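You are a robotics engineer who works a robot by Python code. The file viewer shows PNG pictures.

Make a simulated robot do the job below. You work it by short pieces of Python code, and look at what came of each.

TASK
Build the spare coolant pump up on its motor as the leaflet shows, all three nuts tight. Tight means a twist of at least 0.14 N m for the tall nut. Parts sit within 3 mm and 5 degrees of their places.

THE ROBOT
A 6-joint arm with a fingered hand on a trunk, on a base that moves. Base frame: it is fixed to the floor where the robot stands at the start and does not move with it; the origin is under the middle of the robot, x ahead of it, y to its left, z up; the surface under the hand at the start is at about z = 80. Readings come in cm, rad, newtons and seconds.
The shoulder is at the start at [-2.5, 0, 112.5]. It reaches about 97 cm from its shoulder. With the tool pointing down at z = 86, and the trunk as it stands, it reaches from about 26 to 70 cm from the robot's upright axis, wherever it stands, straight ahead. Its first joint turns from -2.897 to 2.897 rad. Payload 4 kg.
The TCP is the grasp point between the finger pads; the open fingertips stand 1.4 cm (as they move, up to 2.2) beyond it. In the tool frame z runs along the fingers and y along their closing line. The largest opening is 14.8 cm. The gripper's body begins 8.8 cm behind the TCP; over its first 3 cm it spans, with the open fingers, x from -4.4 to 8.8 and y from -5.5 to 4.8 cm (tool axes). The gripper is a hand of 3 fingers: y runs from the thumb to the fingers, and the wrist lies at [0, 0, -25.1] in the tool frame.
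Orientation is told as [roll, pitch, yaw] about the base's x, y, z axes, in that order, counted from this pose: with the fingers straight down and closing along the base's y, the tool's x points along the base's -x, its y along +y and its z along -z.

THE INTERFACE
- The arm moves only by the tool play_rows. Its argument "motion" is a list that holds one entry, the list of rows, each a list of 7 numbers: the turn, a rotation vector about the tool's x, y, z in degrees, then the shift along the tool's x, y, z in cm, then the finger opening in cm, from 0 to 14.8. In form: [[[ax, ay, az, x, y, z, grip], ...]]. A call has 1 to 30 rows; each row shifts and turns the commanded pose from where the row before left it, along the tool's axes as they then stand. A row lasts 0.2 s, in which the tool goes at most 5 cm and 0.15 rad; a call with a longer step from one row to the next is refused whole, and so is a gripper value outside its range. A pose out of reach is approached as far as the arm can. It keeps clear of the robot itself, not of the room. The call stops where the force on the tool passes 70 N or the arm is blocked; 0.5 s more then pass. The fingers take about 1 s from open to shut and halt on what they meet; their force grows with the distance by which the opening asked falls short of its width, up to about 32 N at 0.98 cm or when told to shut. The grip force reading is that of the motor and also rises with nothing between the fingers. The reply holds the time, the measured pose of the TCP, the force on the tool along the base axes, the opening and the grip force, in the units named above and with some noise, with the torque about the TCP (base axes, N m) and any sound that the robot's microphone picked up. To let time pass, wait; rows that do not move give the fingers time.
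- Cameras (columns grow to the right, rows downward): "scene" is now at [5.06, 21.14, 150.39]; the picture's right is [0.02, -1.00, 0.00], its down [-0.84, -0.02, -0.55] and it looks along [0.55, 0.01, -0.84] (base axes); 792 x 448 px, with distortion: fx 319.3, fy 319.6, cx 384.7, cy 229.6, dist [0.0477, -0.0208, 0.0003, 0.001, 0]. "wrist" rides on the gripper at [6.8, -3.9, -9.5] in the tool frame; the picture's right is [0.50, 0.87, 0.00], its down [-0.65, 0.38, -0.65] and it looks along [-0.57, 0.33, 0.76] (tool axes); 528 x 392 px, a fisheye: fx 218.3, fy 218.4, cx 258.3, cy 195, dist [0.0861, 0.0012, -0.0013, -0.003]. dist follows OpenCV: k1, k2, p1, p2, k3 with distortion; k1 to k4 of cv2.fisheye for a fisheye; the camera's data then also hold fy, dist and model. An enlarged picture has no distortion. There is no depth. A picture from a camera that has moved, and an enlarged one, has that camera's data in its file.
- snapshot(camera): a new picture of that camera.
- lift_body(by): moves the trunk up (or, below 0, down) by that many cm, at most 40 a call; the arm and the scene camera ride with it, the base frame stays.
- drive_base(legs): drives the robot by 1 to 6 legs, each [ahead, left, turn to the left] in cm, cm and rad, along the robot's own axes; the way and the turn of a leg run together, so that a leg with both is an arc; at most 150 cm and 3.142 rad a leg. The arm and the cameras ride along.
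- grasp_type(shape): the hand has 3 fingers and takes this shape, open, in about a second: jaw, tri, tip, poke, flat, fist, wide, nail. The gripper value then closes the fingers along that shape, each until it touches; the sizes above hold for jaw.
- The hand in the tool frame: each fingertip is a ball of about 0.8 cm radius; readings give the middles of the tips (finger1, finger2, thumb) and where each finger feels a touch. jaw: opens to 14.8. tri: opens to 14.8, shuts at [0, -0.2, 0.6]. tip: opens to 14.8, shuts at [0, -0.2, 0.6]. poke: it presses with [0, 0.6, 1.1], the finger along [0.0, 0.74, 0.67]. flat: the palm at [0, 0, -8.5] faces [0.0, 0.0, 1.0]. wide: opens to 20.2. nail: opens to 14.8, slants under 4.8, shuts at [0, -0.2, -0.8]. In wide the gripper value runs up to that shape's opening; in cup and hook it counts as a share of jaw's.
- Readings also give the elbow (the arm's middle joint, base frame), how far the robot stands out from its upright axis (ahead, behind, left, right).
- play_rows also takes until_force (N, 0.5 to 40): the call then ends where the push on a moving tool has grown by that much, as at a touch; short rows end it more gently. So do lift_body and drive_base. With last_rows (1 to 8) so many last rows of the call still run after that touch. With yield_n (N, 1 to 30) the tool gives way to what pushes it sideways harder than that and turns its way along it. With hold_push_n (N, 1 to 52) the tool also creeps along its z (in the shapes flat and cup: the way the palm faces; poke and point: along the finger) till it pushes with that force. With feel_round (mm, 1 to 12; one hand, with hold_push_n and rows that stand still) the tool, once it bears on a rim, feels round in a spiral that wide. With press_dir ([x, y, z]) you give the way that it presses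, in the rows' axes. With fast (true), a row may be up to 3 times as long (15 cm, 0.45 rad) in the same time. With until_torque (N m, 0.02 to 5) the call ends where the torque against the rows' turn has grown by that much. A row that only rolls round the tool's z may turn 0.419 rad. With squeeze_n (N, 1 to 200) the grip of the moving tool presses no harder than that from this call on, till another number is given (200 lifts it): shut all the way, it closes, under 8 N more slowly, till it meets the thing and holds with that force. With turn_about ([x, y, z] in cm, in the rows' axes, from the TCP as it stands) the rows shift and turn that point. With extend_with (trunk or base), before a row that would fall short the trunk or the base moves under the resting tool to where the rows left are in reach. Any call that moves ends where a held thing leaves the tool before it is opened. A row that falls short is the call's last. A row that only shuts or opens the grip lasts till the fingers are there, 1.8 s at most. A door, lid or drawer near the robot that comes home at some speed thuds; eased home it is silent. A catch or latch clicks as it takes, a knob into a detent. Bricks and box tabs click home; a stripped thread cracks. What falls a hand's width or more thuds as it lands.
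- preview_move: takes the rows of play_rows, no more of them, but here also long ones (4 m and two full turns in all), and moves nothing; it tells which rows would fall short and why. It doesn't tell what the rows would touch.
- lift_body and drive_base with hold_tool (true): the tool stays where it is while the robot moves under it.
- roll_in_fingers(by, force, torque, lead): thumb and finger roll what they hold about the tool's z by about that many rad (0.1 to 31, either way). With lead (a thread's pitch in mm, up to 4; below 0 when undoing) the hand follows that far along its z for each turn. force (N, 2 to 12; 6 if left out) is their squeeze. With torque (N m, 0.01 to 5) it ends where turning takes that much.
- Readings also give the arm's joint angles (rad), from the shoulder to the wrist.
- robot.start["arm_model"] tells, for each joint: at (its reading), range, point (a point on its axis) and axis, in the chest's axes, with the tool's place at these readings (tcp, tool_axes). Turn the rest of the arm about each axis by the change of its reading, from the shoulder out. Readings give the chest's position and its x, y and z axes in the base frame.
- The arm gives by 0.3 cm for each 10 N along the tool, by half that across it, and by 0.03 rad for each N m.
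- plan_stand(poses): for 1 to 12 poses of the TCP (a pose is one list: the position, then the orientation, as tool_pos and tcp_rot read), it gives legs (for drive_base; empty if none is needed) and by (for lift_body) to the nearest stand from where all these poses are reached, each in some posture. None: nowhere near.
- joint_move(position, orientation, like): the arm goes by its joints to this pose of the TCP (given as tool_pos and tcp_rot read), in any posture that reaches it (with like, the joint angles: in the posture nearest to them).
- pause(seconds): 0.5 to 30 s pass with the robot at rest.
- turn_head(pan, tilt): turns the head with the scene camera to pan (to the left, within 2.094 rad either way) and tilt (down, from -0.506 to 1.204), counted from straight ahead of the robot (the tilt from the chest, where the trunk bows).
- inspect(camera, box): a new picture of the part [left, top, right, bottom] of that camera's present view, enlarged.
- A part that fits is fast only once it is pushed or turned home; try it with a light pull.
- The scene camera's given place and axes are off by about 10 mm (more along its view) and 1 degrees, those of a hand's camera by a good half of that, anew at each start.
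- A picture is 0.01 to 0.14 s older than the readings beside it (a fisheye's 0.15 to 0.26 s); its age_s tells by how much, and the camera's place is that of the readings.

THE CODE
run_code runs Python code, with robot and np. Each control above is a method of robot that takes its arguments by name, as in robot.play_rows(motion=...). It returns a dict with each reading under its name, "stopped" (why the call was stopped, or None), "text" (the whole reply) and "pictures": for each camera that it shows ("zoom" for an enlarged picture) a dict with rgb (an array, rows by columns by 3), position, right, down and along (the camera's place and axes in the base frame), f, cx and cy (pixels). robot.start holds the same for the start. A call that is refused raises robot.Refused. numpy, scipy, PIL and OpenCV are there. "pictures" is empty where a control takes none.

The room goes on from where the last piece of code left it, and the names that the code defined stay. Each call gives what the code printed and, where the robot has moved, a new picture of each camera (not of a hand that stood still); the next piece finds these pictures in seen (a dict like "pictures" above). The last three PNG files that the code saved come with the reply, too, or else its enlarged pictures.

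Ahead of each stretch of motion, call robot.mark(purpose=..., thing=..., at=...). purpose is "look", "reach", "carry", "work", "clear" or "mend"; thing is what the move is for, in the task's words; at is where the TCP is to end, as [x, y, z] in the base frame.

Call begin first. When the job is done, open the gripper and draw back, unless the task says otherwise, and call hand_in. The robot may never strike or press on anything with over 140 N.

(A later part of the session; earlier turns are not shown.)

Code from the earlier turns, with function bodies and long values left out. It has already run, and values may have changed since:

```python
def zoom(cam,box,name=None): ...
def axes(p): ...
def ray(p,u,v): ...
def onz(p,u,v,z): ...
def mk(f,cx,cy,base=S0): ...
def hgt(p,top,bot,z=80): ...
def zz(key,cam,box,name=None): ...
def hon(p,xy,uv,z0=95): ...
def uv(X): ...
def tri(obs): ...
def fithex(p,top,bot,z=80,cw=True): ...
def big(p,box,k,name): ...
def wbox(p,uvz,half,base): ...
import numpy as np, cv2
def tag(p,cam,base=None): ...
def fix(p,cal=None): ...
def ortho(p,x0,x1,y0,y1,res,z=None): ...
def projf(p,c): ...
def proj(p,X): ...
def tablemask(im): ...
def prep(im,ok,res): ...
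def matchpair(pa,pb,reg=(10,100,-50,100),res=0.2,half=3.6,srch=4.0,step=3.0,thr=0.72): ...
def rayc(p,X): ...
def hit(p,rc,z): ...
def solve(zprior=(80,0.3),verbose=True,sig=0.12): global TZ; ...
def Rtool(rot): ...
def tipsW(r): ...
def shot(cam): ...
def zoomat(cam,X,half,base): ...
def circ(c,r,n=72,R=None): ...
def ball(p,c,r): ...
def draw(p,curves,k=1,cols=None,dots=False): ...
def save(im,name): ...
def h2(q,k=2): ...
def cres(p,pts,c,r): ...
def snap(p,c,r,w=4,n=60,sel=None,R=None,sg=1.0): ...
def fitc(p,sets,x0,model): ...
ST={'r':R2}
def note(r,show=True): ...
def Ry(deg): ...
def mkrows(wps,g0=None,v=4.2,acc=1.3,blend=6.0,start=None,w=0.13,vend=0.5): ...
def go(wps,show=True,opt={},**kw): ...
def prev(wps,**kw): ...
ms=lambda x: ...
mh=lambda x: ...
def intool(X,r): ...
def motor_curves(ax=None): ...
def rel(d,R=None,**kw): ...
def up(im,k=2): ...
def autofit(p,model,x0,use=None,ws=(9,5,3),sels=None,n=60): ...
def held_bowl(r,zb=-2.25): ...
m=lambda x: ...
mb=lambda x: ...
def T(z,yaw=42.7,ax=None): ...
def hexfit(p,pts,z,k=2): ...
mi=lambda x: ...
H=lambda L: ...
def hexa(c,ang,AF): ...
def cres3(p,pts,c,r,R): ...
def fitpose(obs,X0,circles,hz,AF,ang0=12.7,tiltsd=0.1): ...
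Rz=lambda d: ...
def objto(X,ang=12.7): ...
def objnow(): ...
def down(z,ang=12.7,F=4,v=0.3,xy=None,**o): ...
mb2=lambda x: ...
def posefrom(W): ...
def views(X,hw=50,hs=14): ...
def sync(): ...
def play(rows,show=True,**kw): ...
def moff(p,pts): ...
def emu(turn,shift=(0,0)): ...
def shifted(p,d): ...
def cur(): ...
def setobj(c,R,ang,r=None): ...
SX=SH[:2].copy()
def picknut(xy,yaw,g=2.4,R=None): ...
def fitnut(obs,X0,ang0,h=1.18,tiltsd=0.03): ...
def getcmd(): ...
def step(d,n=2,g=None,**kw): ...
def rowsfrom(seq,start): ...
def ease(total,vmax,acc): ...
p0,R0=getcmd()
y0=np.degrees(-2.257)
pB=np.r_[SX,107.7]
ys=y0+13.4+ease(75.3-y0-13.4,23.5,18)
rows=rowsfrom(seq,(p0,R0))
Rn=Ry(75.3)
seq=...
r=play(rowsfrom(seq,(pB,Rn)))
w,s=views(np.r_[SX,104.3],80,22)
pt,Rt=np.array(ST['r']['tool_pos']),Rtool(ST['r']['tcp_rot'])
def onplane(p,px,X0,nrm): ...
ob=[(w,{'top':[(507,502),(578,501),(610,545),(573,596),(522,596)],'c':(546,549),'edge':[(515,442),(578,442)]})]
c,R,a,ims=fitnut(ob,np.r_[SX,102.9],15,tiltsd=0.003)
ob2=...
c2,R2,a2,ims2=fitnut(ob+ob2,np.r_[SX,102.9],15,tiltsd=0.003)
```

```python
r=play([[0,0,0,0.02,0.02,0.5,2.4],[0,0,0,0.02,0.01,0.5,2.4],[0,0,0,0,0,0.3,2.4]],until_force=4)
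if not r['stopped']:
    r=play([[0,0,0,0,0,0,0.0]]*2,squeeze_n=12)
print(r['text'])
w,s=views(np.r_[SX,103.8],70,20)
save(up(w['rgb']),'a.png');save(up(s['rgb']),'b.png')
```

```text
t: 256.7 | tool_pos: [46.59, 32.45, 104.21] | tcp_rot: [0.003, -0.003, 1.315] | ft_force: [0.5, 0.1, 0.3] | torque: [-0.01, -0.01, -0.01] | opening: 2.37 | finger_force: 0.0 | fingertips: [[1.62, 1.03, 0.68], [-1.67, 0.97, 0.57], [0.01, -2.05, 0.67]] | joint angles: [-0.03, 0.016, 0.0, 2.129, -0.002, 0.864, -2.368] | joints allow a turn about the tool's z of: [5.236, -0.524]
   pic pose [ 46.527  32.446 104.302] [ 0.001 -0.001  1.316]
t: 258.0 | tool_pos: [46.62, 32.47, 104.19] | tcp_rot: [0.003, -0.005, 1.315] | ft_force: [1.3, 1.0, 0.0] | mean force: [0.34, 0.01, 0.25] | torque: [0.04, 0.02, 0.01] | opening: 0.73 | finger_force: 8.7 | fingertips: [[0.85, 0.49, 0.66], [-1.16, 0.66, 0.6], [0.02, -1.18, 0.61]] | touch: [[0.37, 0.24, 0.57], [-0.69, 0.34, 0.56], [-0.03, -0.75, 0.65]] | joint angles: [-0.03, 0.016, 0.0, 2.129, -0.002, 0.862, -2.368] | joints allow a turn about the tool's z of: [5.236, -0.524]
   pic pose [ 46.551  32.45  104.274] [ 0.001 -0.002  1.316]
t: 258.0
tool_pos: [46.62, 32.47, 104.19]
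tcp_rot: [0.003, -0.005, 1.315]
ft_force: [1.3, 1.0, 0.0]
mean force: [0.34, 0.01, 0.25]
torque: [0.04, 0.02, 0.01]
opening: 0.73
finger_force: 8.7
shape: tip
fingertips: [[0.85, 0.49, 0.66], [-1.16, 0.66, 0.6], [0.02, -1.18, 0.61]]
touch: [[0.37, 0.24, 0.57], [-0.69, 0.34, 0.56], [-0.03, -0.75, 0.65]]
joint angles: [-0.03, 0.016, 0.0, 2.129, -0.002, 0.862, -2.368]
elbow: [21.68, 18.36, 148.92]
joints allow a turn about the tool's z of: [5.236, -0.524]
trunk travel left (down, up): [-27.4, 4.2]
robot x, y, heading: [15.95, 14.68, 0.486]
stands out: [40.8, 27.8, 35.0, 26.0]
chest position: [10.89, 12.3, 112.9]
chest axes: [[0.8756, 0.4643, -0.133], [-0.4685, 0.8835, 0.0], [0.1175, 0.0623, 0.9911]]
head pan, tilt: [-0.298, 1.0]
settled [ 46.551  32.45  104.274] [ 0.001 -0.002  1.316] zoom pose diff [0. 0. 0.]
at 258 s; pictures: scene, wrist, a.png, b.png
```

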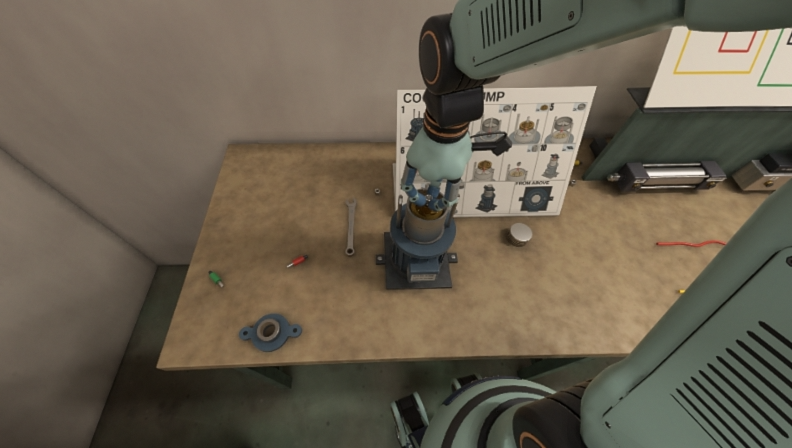

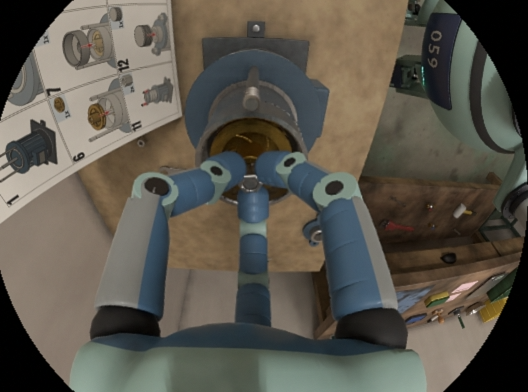

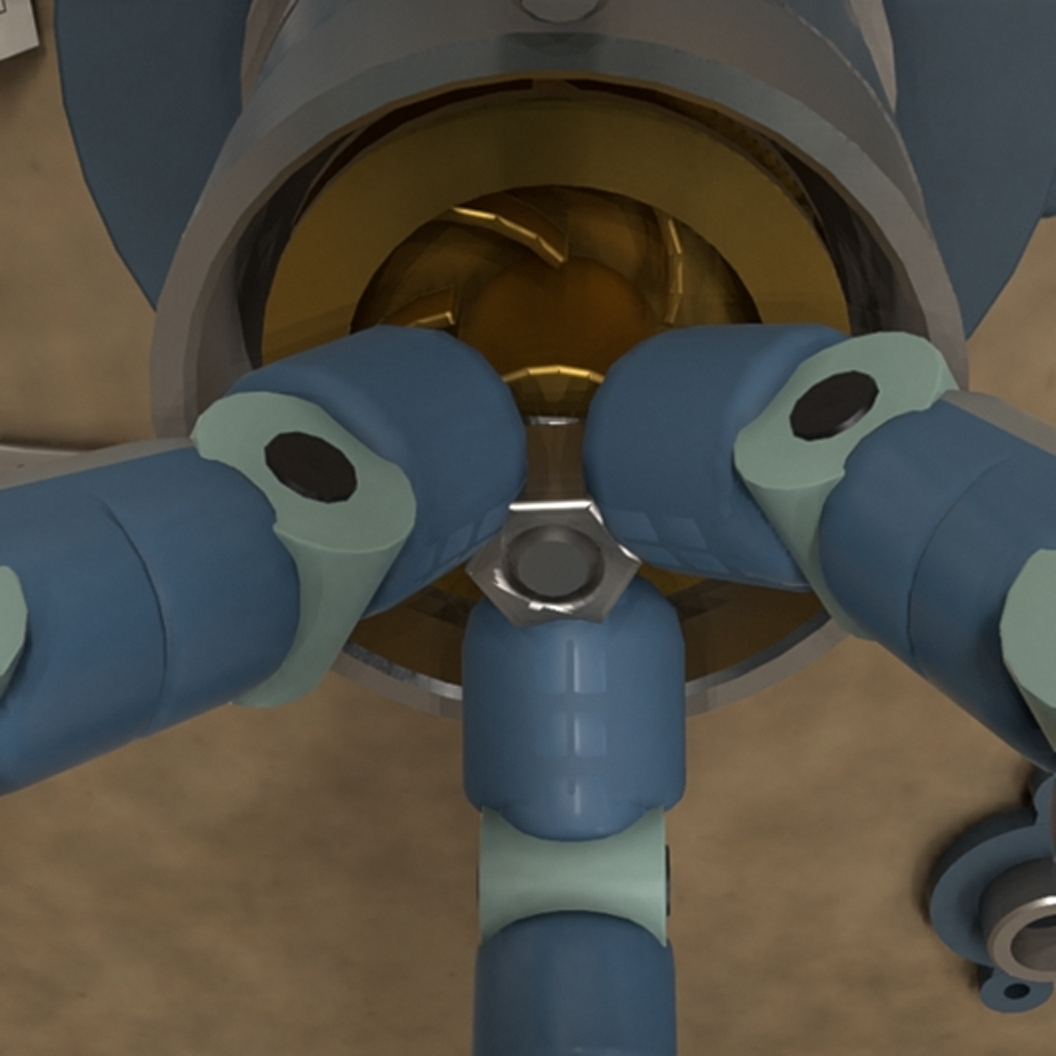

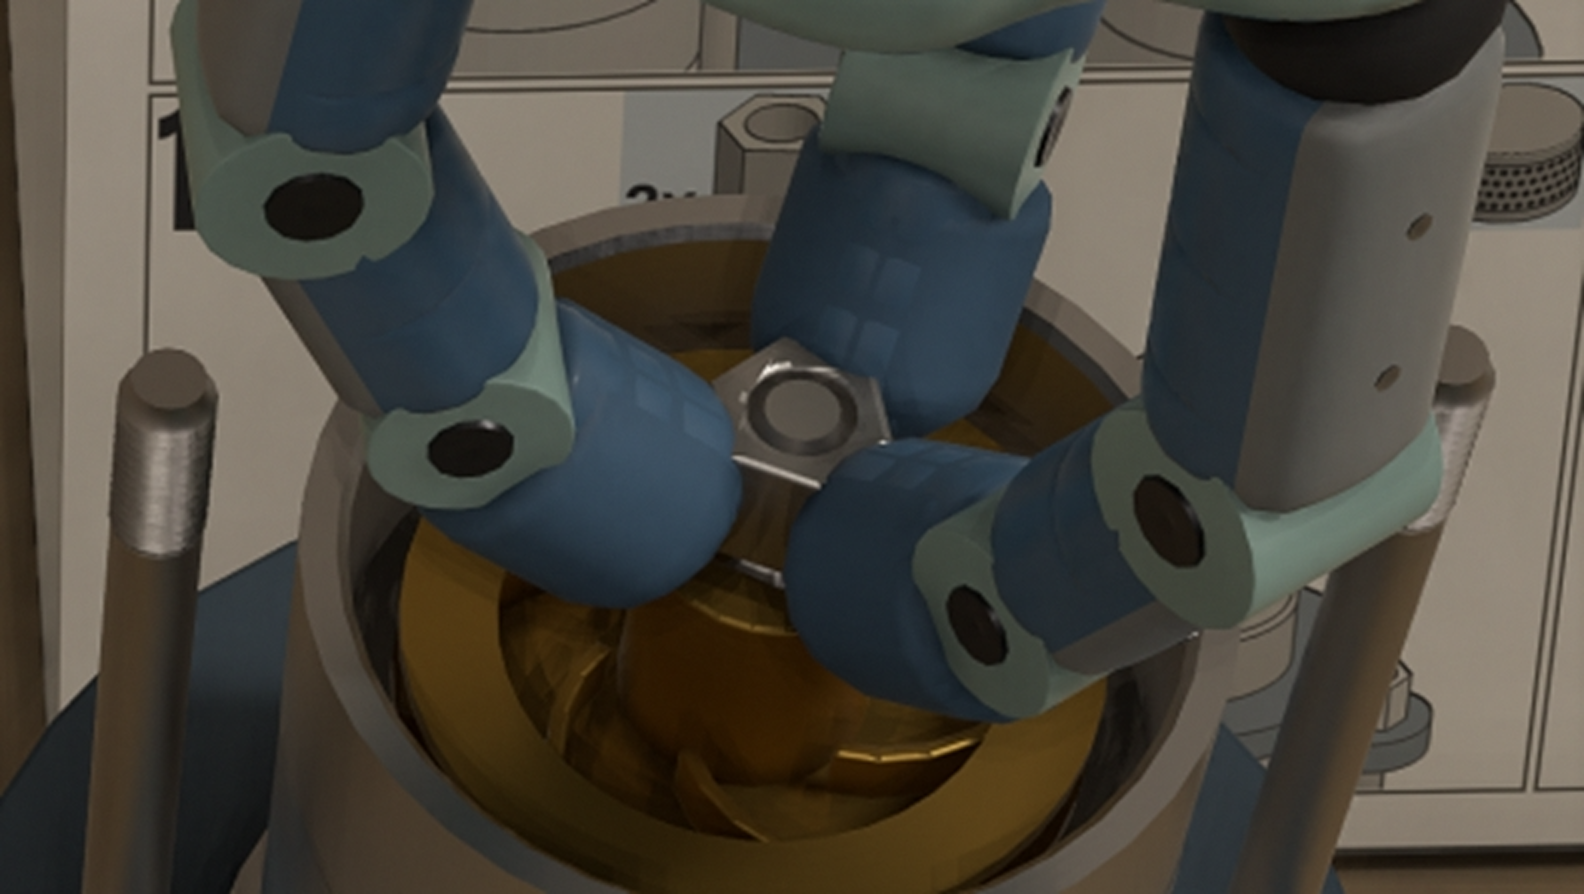

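```python
def nutc(r):
    E=np.array([[0.866,0.5],[-0.866,0.5],[0,-1]]);t=np.array(r['fingertips'])[:,:2];d=(t*E).sum(1)
    return (2/3)*(d[:,None]*E).sum(0),d
def stroke(deg,c,tq=0.15,vmax=23.5,acc=10,lead=0.125,**kw):
    a=np.diff(np.r_[0,ease(deg,vmax,acc)])
    for L in ([lead,0] if lead else [0]):
        rows=[[0,0,round(float(x),3),0,0,round(float(x)/360*L,4),0.0] for x in a]
        try: return play(rows,turn_about=[float(c[0]),float(c[1]),0.0],until_torque=tq,**kw)
        except robot.Refused as e: print('REF',L,e)
c,d=nutc(r);print(c,d)
robot.mark(purpose='work',thing='tall nut on the shaft',at=[float(SX[0]),float(SX[1]),104.15])
r=stroke(299,c,lead=0.17)
if r:
    print(r['text']);print(nutc(r))
    w,s=views(np.r_[SX,103.8],70,20)
    save(up(w['rgb']),'a.png');save(up(s['rgb']),'b.png')
```

```text
[-0.204 -0.015] [0.981 1.335 1.18 ]
t: 261.5 | tool_pos: [46.89, 32.51, 104.18] | tcp_rot: [0.003, 0.001, 2.38] | ft_force: [-0.5, -1.6, 0.1] | torque: [0.0, 0.02, 0.06] | opening: 0.68 | finger_force: 8.9 | fingertips: [[1.04, 0.48, 0.57], [-1.02, 0.73, 0.67], [0.02, -1.18, 0.61]] | touch: [[0.47, 0.3, 0.62], [-0.61, 0.38, 0.6], [-0.01, -0.52, 0.62]] | joint angles: [-0.031, 0.024, 0.0, 2.122, -0.005, 0.862, 2.854] | joints allow a turn about the tool's z of: [0.175, -5.76]
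   pic pose [ 46.607  32.573 104.193] [-0.001  0.001  2.379]
t: 261.5
tool_pos: [46.89, 32.51, 104.18]
tcp_rot: [0.003, 0.001, 2.38]
ft_force: [-0.5, -1.6, 0.1]
torque: [0.0, 0.02, 0.06]
opening: 0.68
finger_force: 8.9
shape: tip
fingertips: [[1.04, 0.48, 0.57], [-1.02, 0.73, 0.67], [0.02, -1.18, 0.61]]
touch: [[0.47, 0.3, 0.62], [-0.61, 0.38, 0.6], [-0.01, -0.52, 0.62]]
joint angles: [-0.031, 0.024, 0.0, 2.122, -0.005, 0.862, 2.854]
elbow: [22.17, 18.24, 149.01]
joints allow a turn about the tool's z of: [0.175, -5.76]
trunk travel left (down, up): [-27.4, 4.2]
robot x, y, heading: [15.95, 14.68, 0.486]
stands out: [44.2, 27.8, 35.0, 26.0]
chest position: [10.88, 12.29, 112.9]
chest axes: [[0.8756, 0.4644, -0.1328], [-0.4685, 0.8835, 0.0001], [0.1174, 0.0621, 0.9911]]
head pan, tilt: [-0.298, 1.0]
(array([-0.062,  0.01 ]), array([1.141, 1.248, 1.18 ]))
settled [ 46.607  32.573 104.193] [-0.001  0.001  2.379] zoom pose diff [0. 0. 0.]
at 262 s; pictures: scene, wrist, a.png, b.png
```

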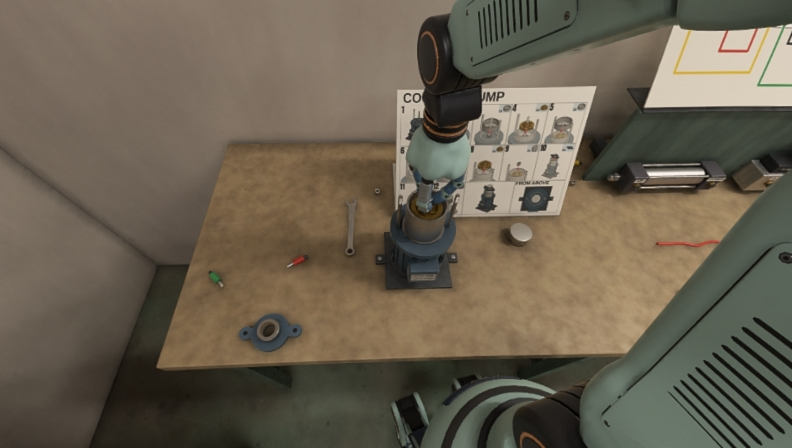

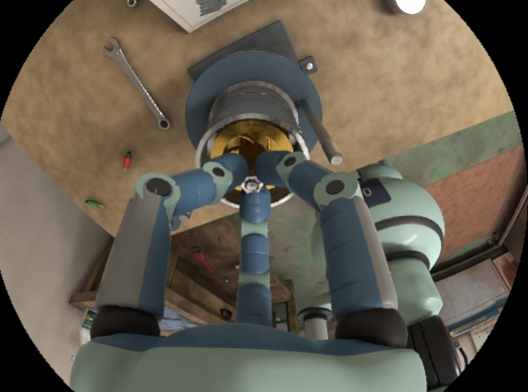

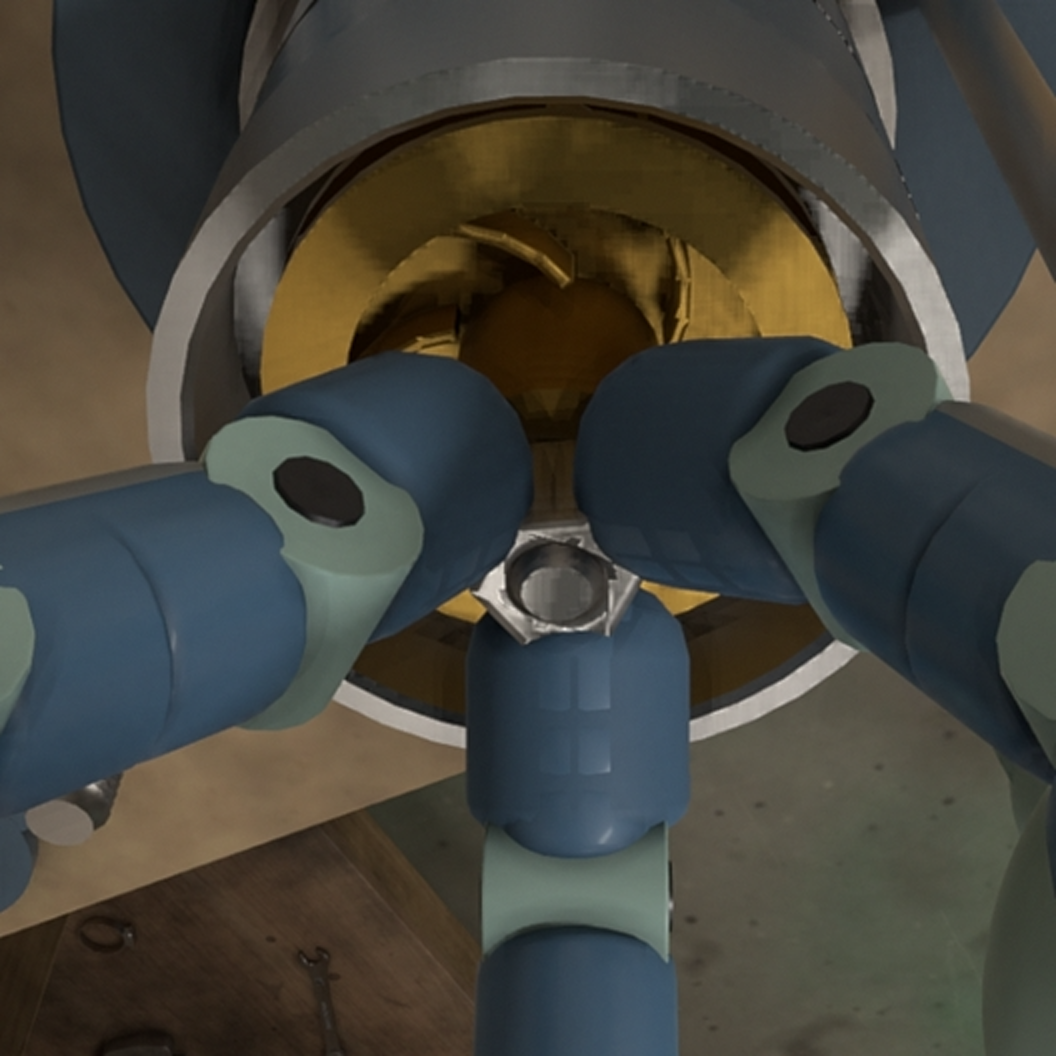

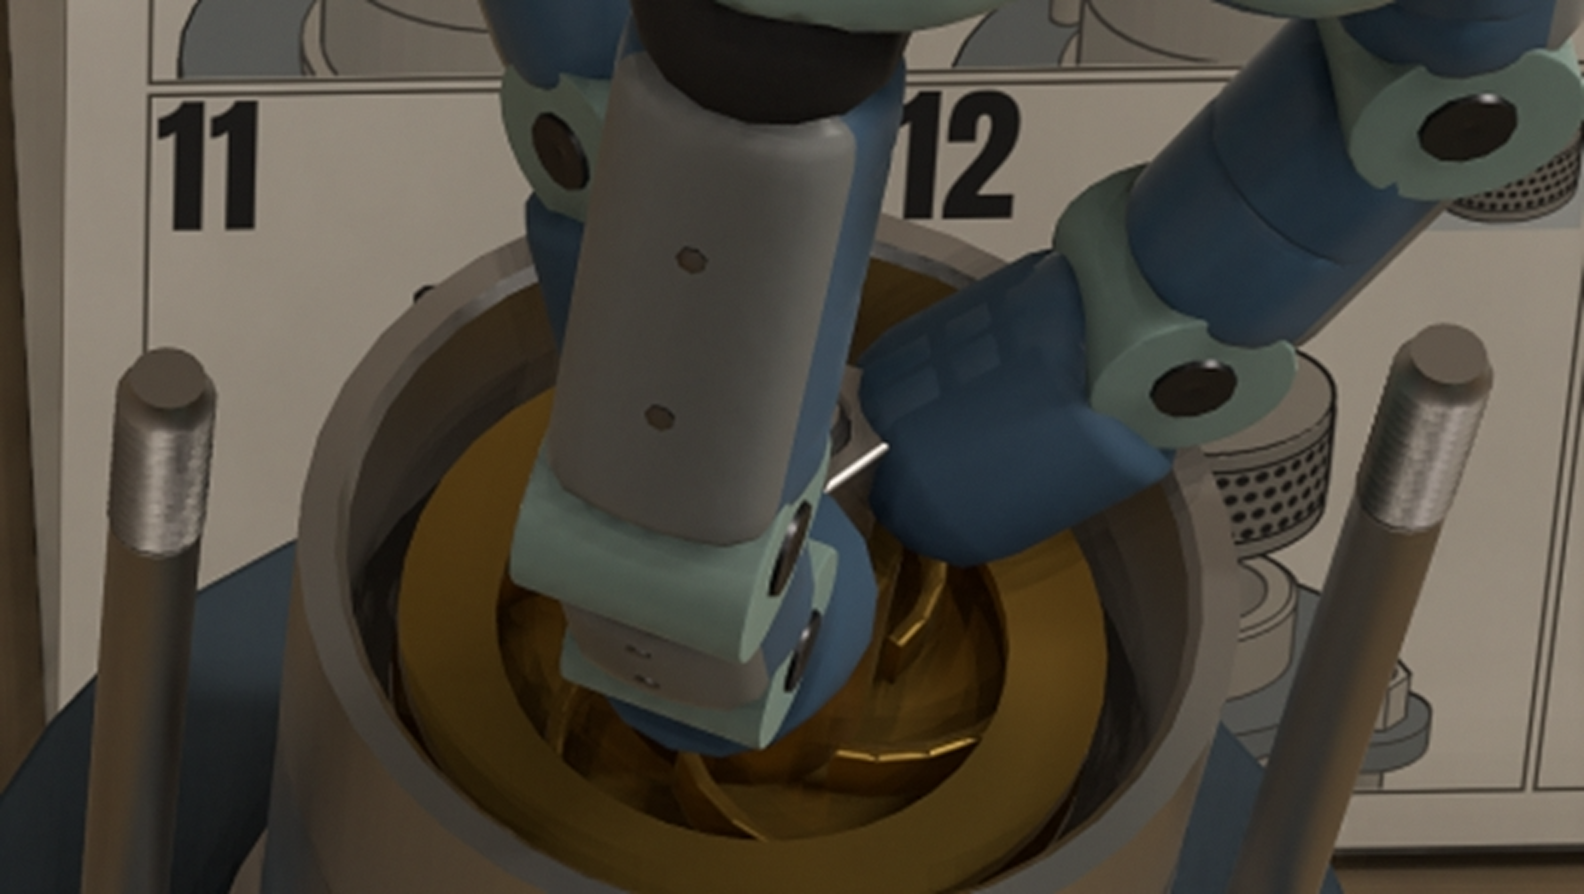

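```python
def back(deg,c,g=2.2,rise=0.5,sq=12):
    a=np.diff(np.r_[0,ease(deg,23.5,16)]);dz=np.zeros(len(a));dz[0]=-rise*0.6;dz[1]=-rise*0.4;dz[-2]=rise*0.4;dz[-1]=rise*0.6
    rows=[[0,0,0,0,0,0,g]]+[[0,0,-round(float(x),3),0,0,round(float(z),4),g] for x,z in zip(a,dz)]+[[0,0,0,0,0,0,g],[0,0,0,0,0,0,0.0]]
    return play(rows,turn_about=[float(c[0]),float(c[1]),0.0],squeeze_n=sq)
c,d=nutc(r)
r=back(300,c);c,d=nutc(r);print(c,d)
w,s=views(np.r_[SX,103.8],60,16)
save(up(w['rgb']),'a.png');save(up(s['rgb']),'b.png')
```

```text
Traceback (most recent call last):
  File "code103", line 6, in <module>
    r=back(300,c);c,d=nutc(r);print(c,d)
  File "code103", line 4, in back
    return play(rows,turn_about=[float(c[0]),float(c[1]),0.0],squeeze_n=sq)
  File "code62", line 6, in play
    r=_play(rows,show,**kw);sync()
  File "code25", line 41, in play
    r=robot.play_rows(motion=[rows[i:i+30]],**kw);ST['g']=rows[min(i+29,len(rows)-1)][6];note(r,show and i+30>=len(rows) or bool(r['stopped']))
Refused: row 2 steps farther than a row can; nothing moved
at 262 s; pictures: scene, wrist
```

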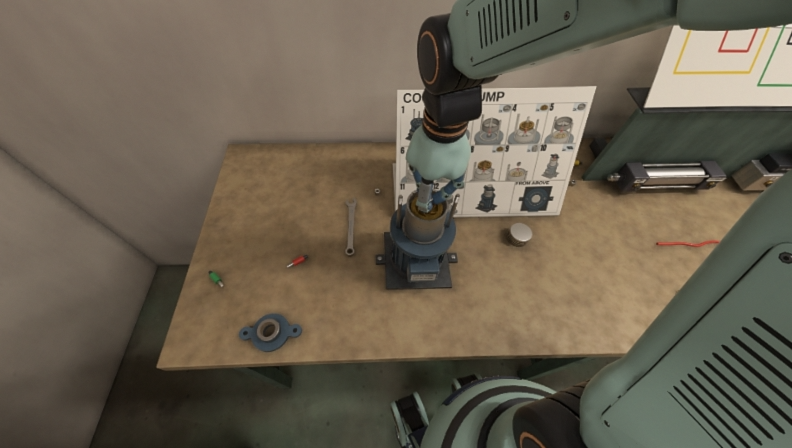

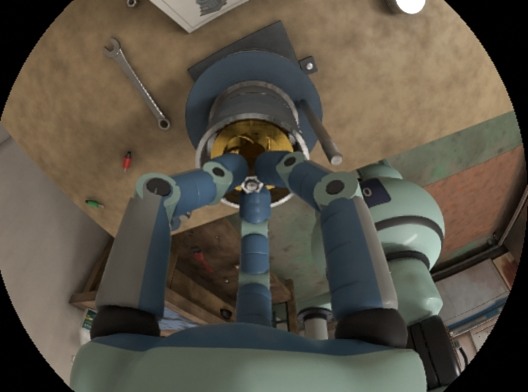

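```python
def back(deg,c,g=2.2,rise=0.5,sq=12,down=None):
    down=rise if down is None else down
    a=np.diff(np.r_[0,ease(deg-16.8,23.7,25)])
    rows=[[0,0,0,0,0,0,g],[0,0,-8.4,0,0,-rise,g]]+[[0,0,-round(float(x),3),0,0,0,g] for x in a]+[[0,0,-8.4,0,0,down,g],[0,0,0,0,0,0,g],[0,0,0,0,0,0,0.0]]
    return play(rows,turn_about=[float(c[0]),float(c[1]),0.0],squeeze_n=sq)
r=back(300,c);c,d=nutc(r);print(c,d)
w,s=views(np.r_[SX,103.8],60,16)
save(up(w['rgb']),'a.png');save(up(s['rgb']),'b.png')
```

```text
t: 266.9 | tool_pos: [46.76, 32.55, 104.24] | tcp_rot: [0.002, 0.004, 1.335] | ft_force: [0.1, 1.3, -0.2] | mean force: [-0.08, 0.21, 0.39] | torque: [0.04, 0.04, 0.03] | opening: 0.79 | finger_force: 8.4 | fingertips: [[1.1, 0.59, 0.61], [-1.09, 0.64, 0.61], [-0.02, -1.12, 0.64]] | touch: [[0.58, 0.18, 0.59], [-0.76, 0.26, 0.69], [-0.01, -0.6, 0.64]] | joint angles: [-0.031, 0.021, 0.0, 2.121, -0.007, 0.869, -2.384] | joints allow a turn about the tool's z of: [5.411, -0.524]
   pic pose [ 46.65   32.476 104.277] [0.002 0.004 1.335]
[-0.009  0.091] [1.248 1.264 1.12 ]
settled [ 46.65   32.476 104.277] [0.002 0.004 1.335] zoom pose diff [0. 0. 0.]
at 267 s; pictures: scene, wrist, a.png, b.png
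```

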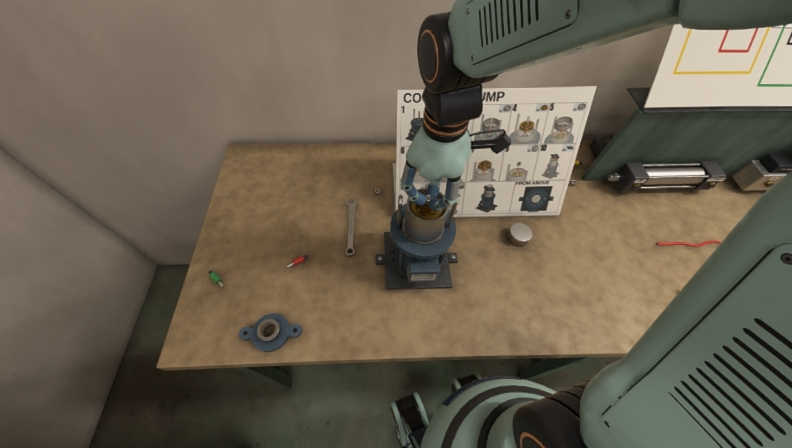

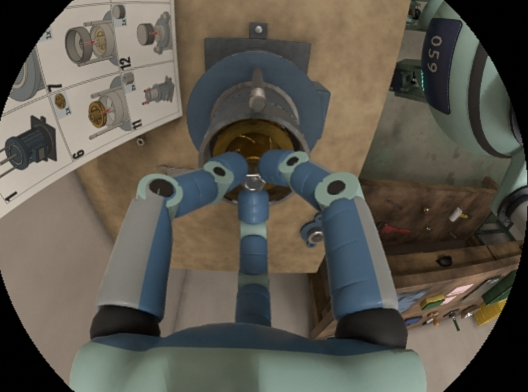

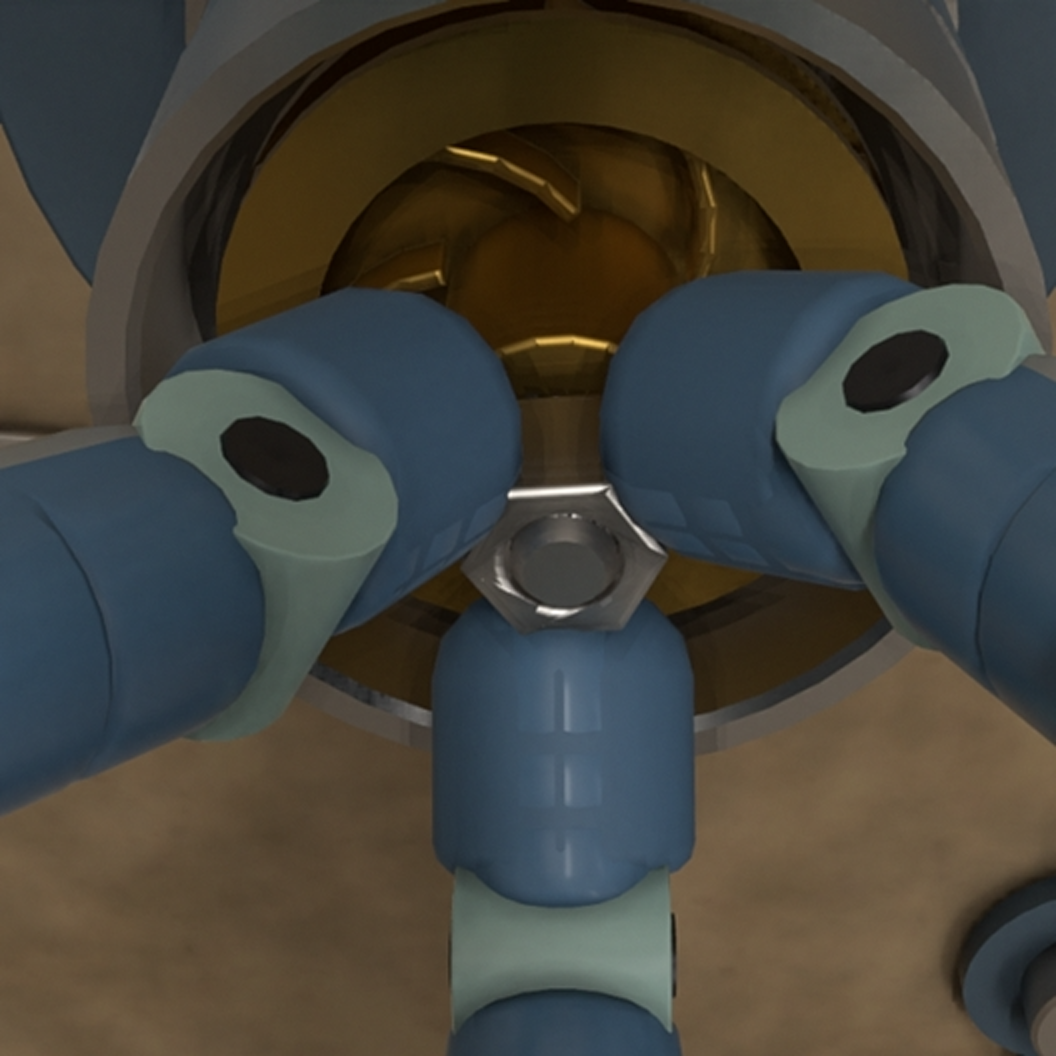

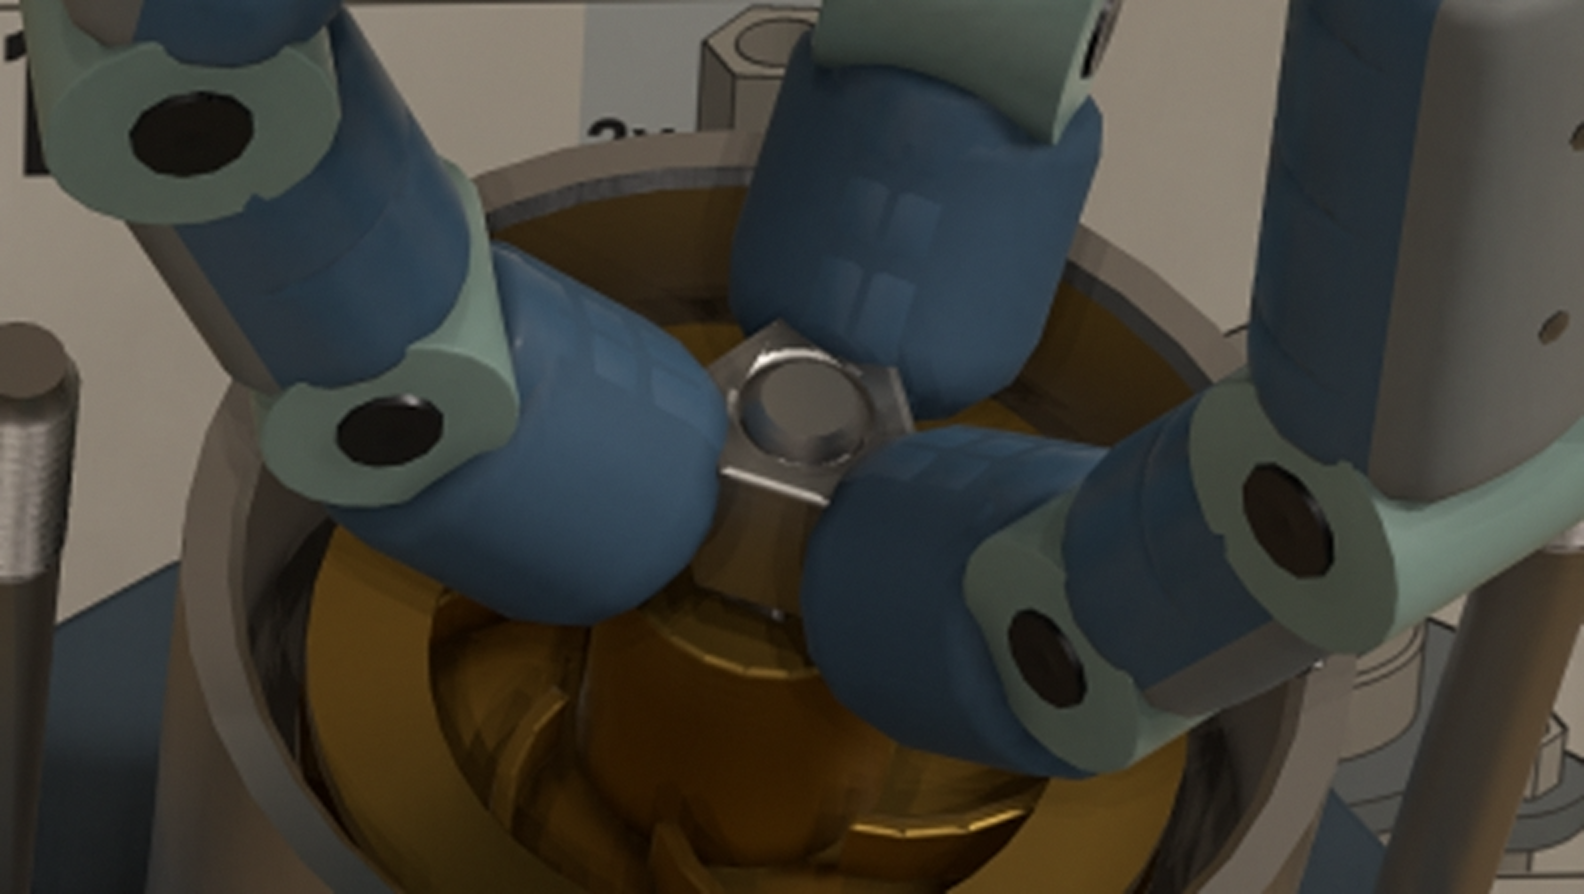

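```python
r=stroke(300,(-0.03,0.05),tq=0.13,vmax=15,acc=8,lead=0.125)
print(r['stopped'],nutc(r))
w,s=views(np.r_[SX,103.8],60,16)
save(up(w['rgb']),'a.png');save(up(s['rgb']),'b.png')
```

```text
t: 271.8 | tool_pos: [46.79, 32.72, 104.05] | tcp_rot: [-0.003, -0.001, 2.379] | ft_force: [-1.8, 0.1, 0.0] | torque: [-0.01, 0.0, -0.02] | opening: 0.8 | finger_force: 9.8 | fingertips: [[1.01, 0.59, 0.68], [-1.09, 0.64, 0.61], [-0.02, -1.16, 0.47]] | touch: [[0.55, 0.22, 0.63], [-0.68, 0.36, 0.6], [0.01, -0.6, 0.46]] | joint angles: [-0.031, 0.024, 0.0, 2.122, -0.002, 0.862, 2.852] | joints allow a turn about the tool's z of: [0.175, -5.76]
   pic pose [ 46.563  32.615 104.137] [-0.002 -0.001  2.381]
None (array([-0.054,  0.038]), array([1.17 , 1.264, 1.16 ]))
settled [ 46.563  32.615 104.137] [-0.002 -0.001  2.381] zoom pose diff [0. 0. 0.]
at 272 s; pictures: scene, wrist, a.png, b.png
```

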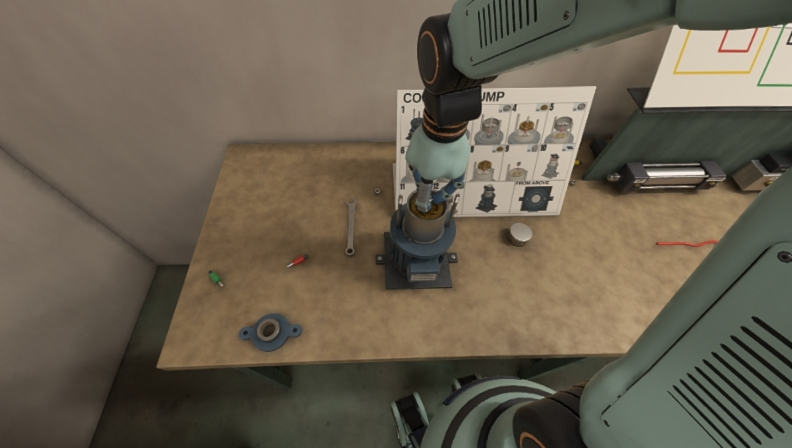

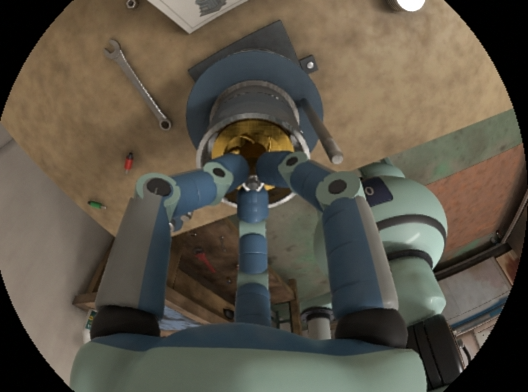

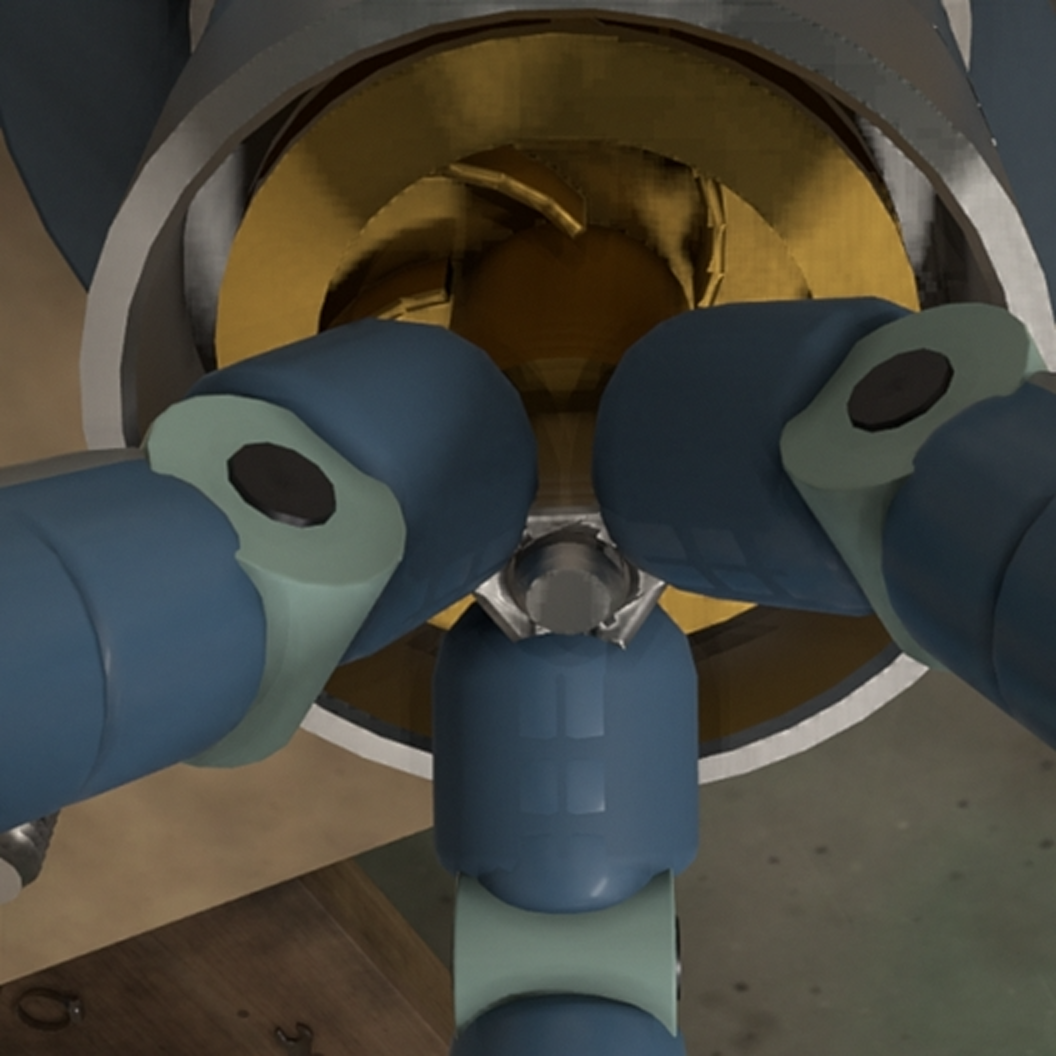

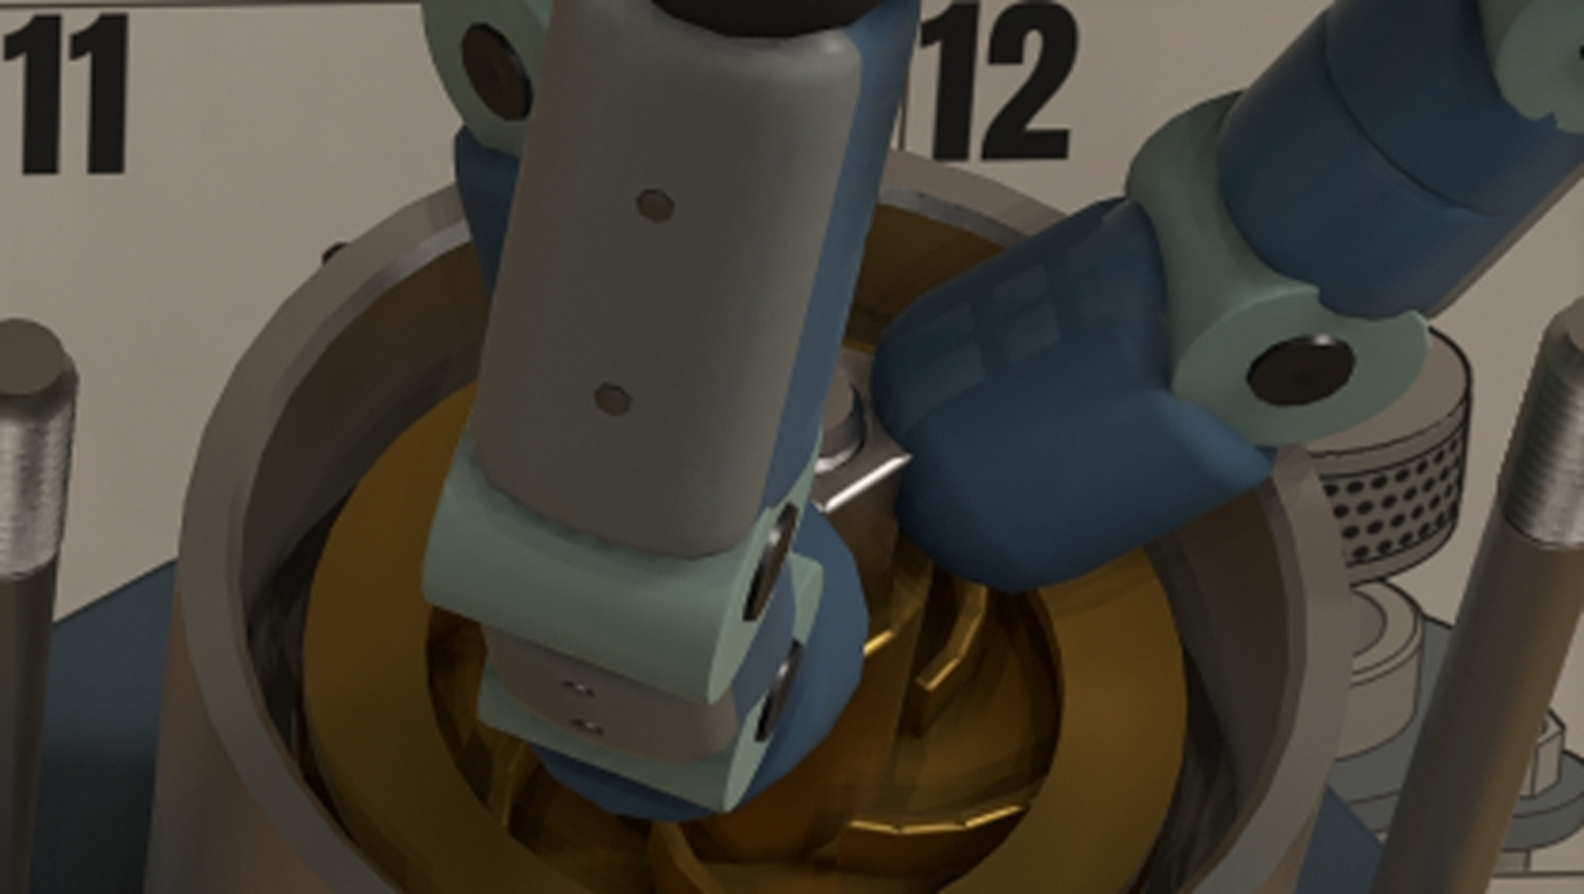

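```python
r=back(300,(-0.04,0.04));c,d=nutc(r);print(c,d)
w,s=views(np.r_[SX,103.8],60,16);save(up(s['rgb']),'c.png')
if np.linalg.norm(c)<0.3 and d.mean()>1.05:
    r=stroke(290,(c+np.array([-0.04,0.04]))/2,tq=0.13,vmax=10.5,acc=8,lead=0.1)
    print(r['stopped'],nutc(r))
    w,s=views(np.r_[SX,103.8],60,16)
save(up(w['rgb']),'a.png');save(up(s['rgb']),'b.png')
```

```text
t: 277.1 | tool_pos: [46.71, 32.59, 104.11] | tcp_rot: [0.001, 0.0, 1.332] | ft_force: [0.2, 0.1, 1.1] | mean force: [0.13, -0.01, 0.13] | torque: [-0.03, -0.02, -0.02] | opening: 0.79 | finger_force: 8.4 | fingertips: [[1.02, 0.52, 0.64], [-1.16, 0.67, 0.51], [0.02, -1.23, 0.59]] | touch: [[0.51, 0.27, 0.62], [-0.65, 0.36, 0.6], [0.05, -0.59, 0.6]] | joint angles: [-0.028, 0.021, 0.0, 2.128, -0.003, 0.862, -2.384] | joints allow a turn about the tool's z of: [5.411, -0.524]
   pic pose [ 46.702  32.341 104.059] [0.002 0.003 1.331]
[-0.113  0.008] [1.143 1.34  1.23 ]
settled [ 46.702  32.341 104.059] [0.002 0.003 1.331] zoom pose diff [0. 0. 0.]
t: 283.8 | tool_pos: [46.72, 32.62, 104.06] | tcp_rot: [0.002, -0.003, 2.55] | ft_force: [0.5, -0.5, -0.1] | torque: [0.02, -0.02, 0.01] | opening: 0.83 | finger_force: 8.2 | fingertips: [[1.02, 0.52, 0.64], [-1.21, 0.57, 0.64], [0.02, -1.23, 0.59]] | touch: [[0.49, 0.31, 0.56], [-0.66, 0.4, 0.64], [0.0, -0.57, 0.62]] | joint angles: [-0.03, 0.026, 0.0, 2.122, -0.002, 0.862, 2.679] | joints allow a turn about the tool's z of: [0.349, -5.585]
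   pic pose [ 46.681  32.466 104.251] [ 0.001 -0.002  2.552]
None (array([-0.109,  0.005]), array([1.143, 1.333, 1.23 ]))
settled [ 46.681  32.466 104.251] [ 0.001 -0.002  2.552] zoom pose diff [0. 0. 0.]
at 284 s; pictures: scene, wrist, c.png, a.png, b.png
```

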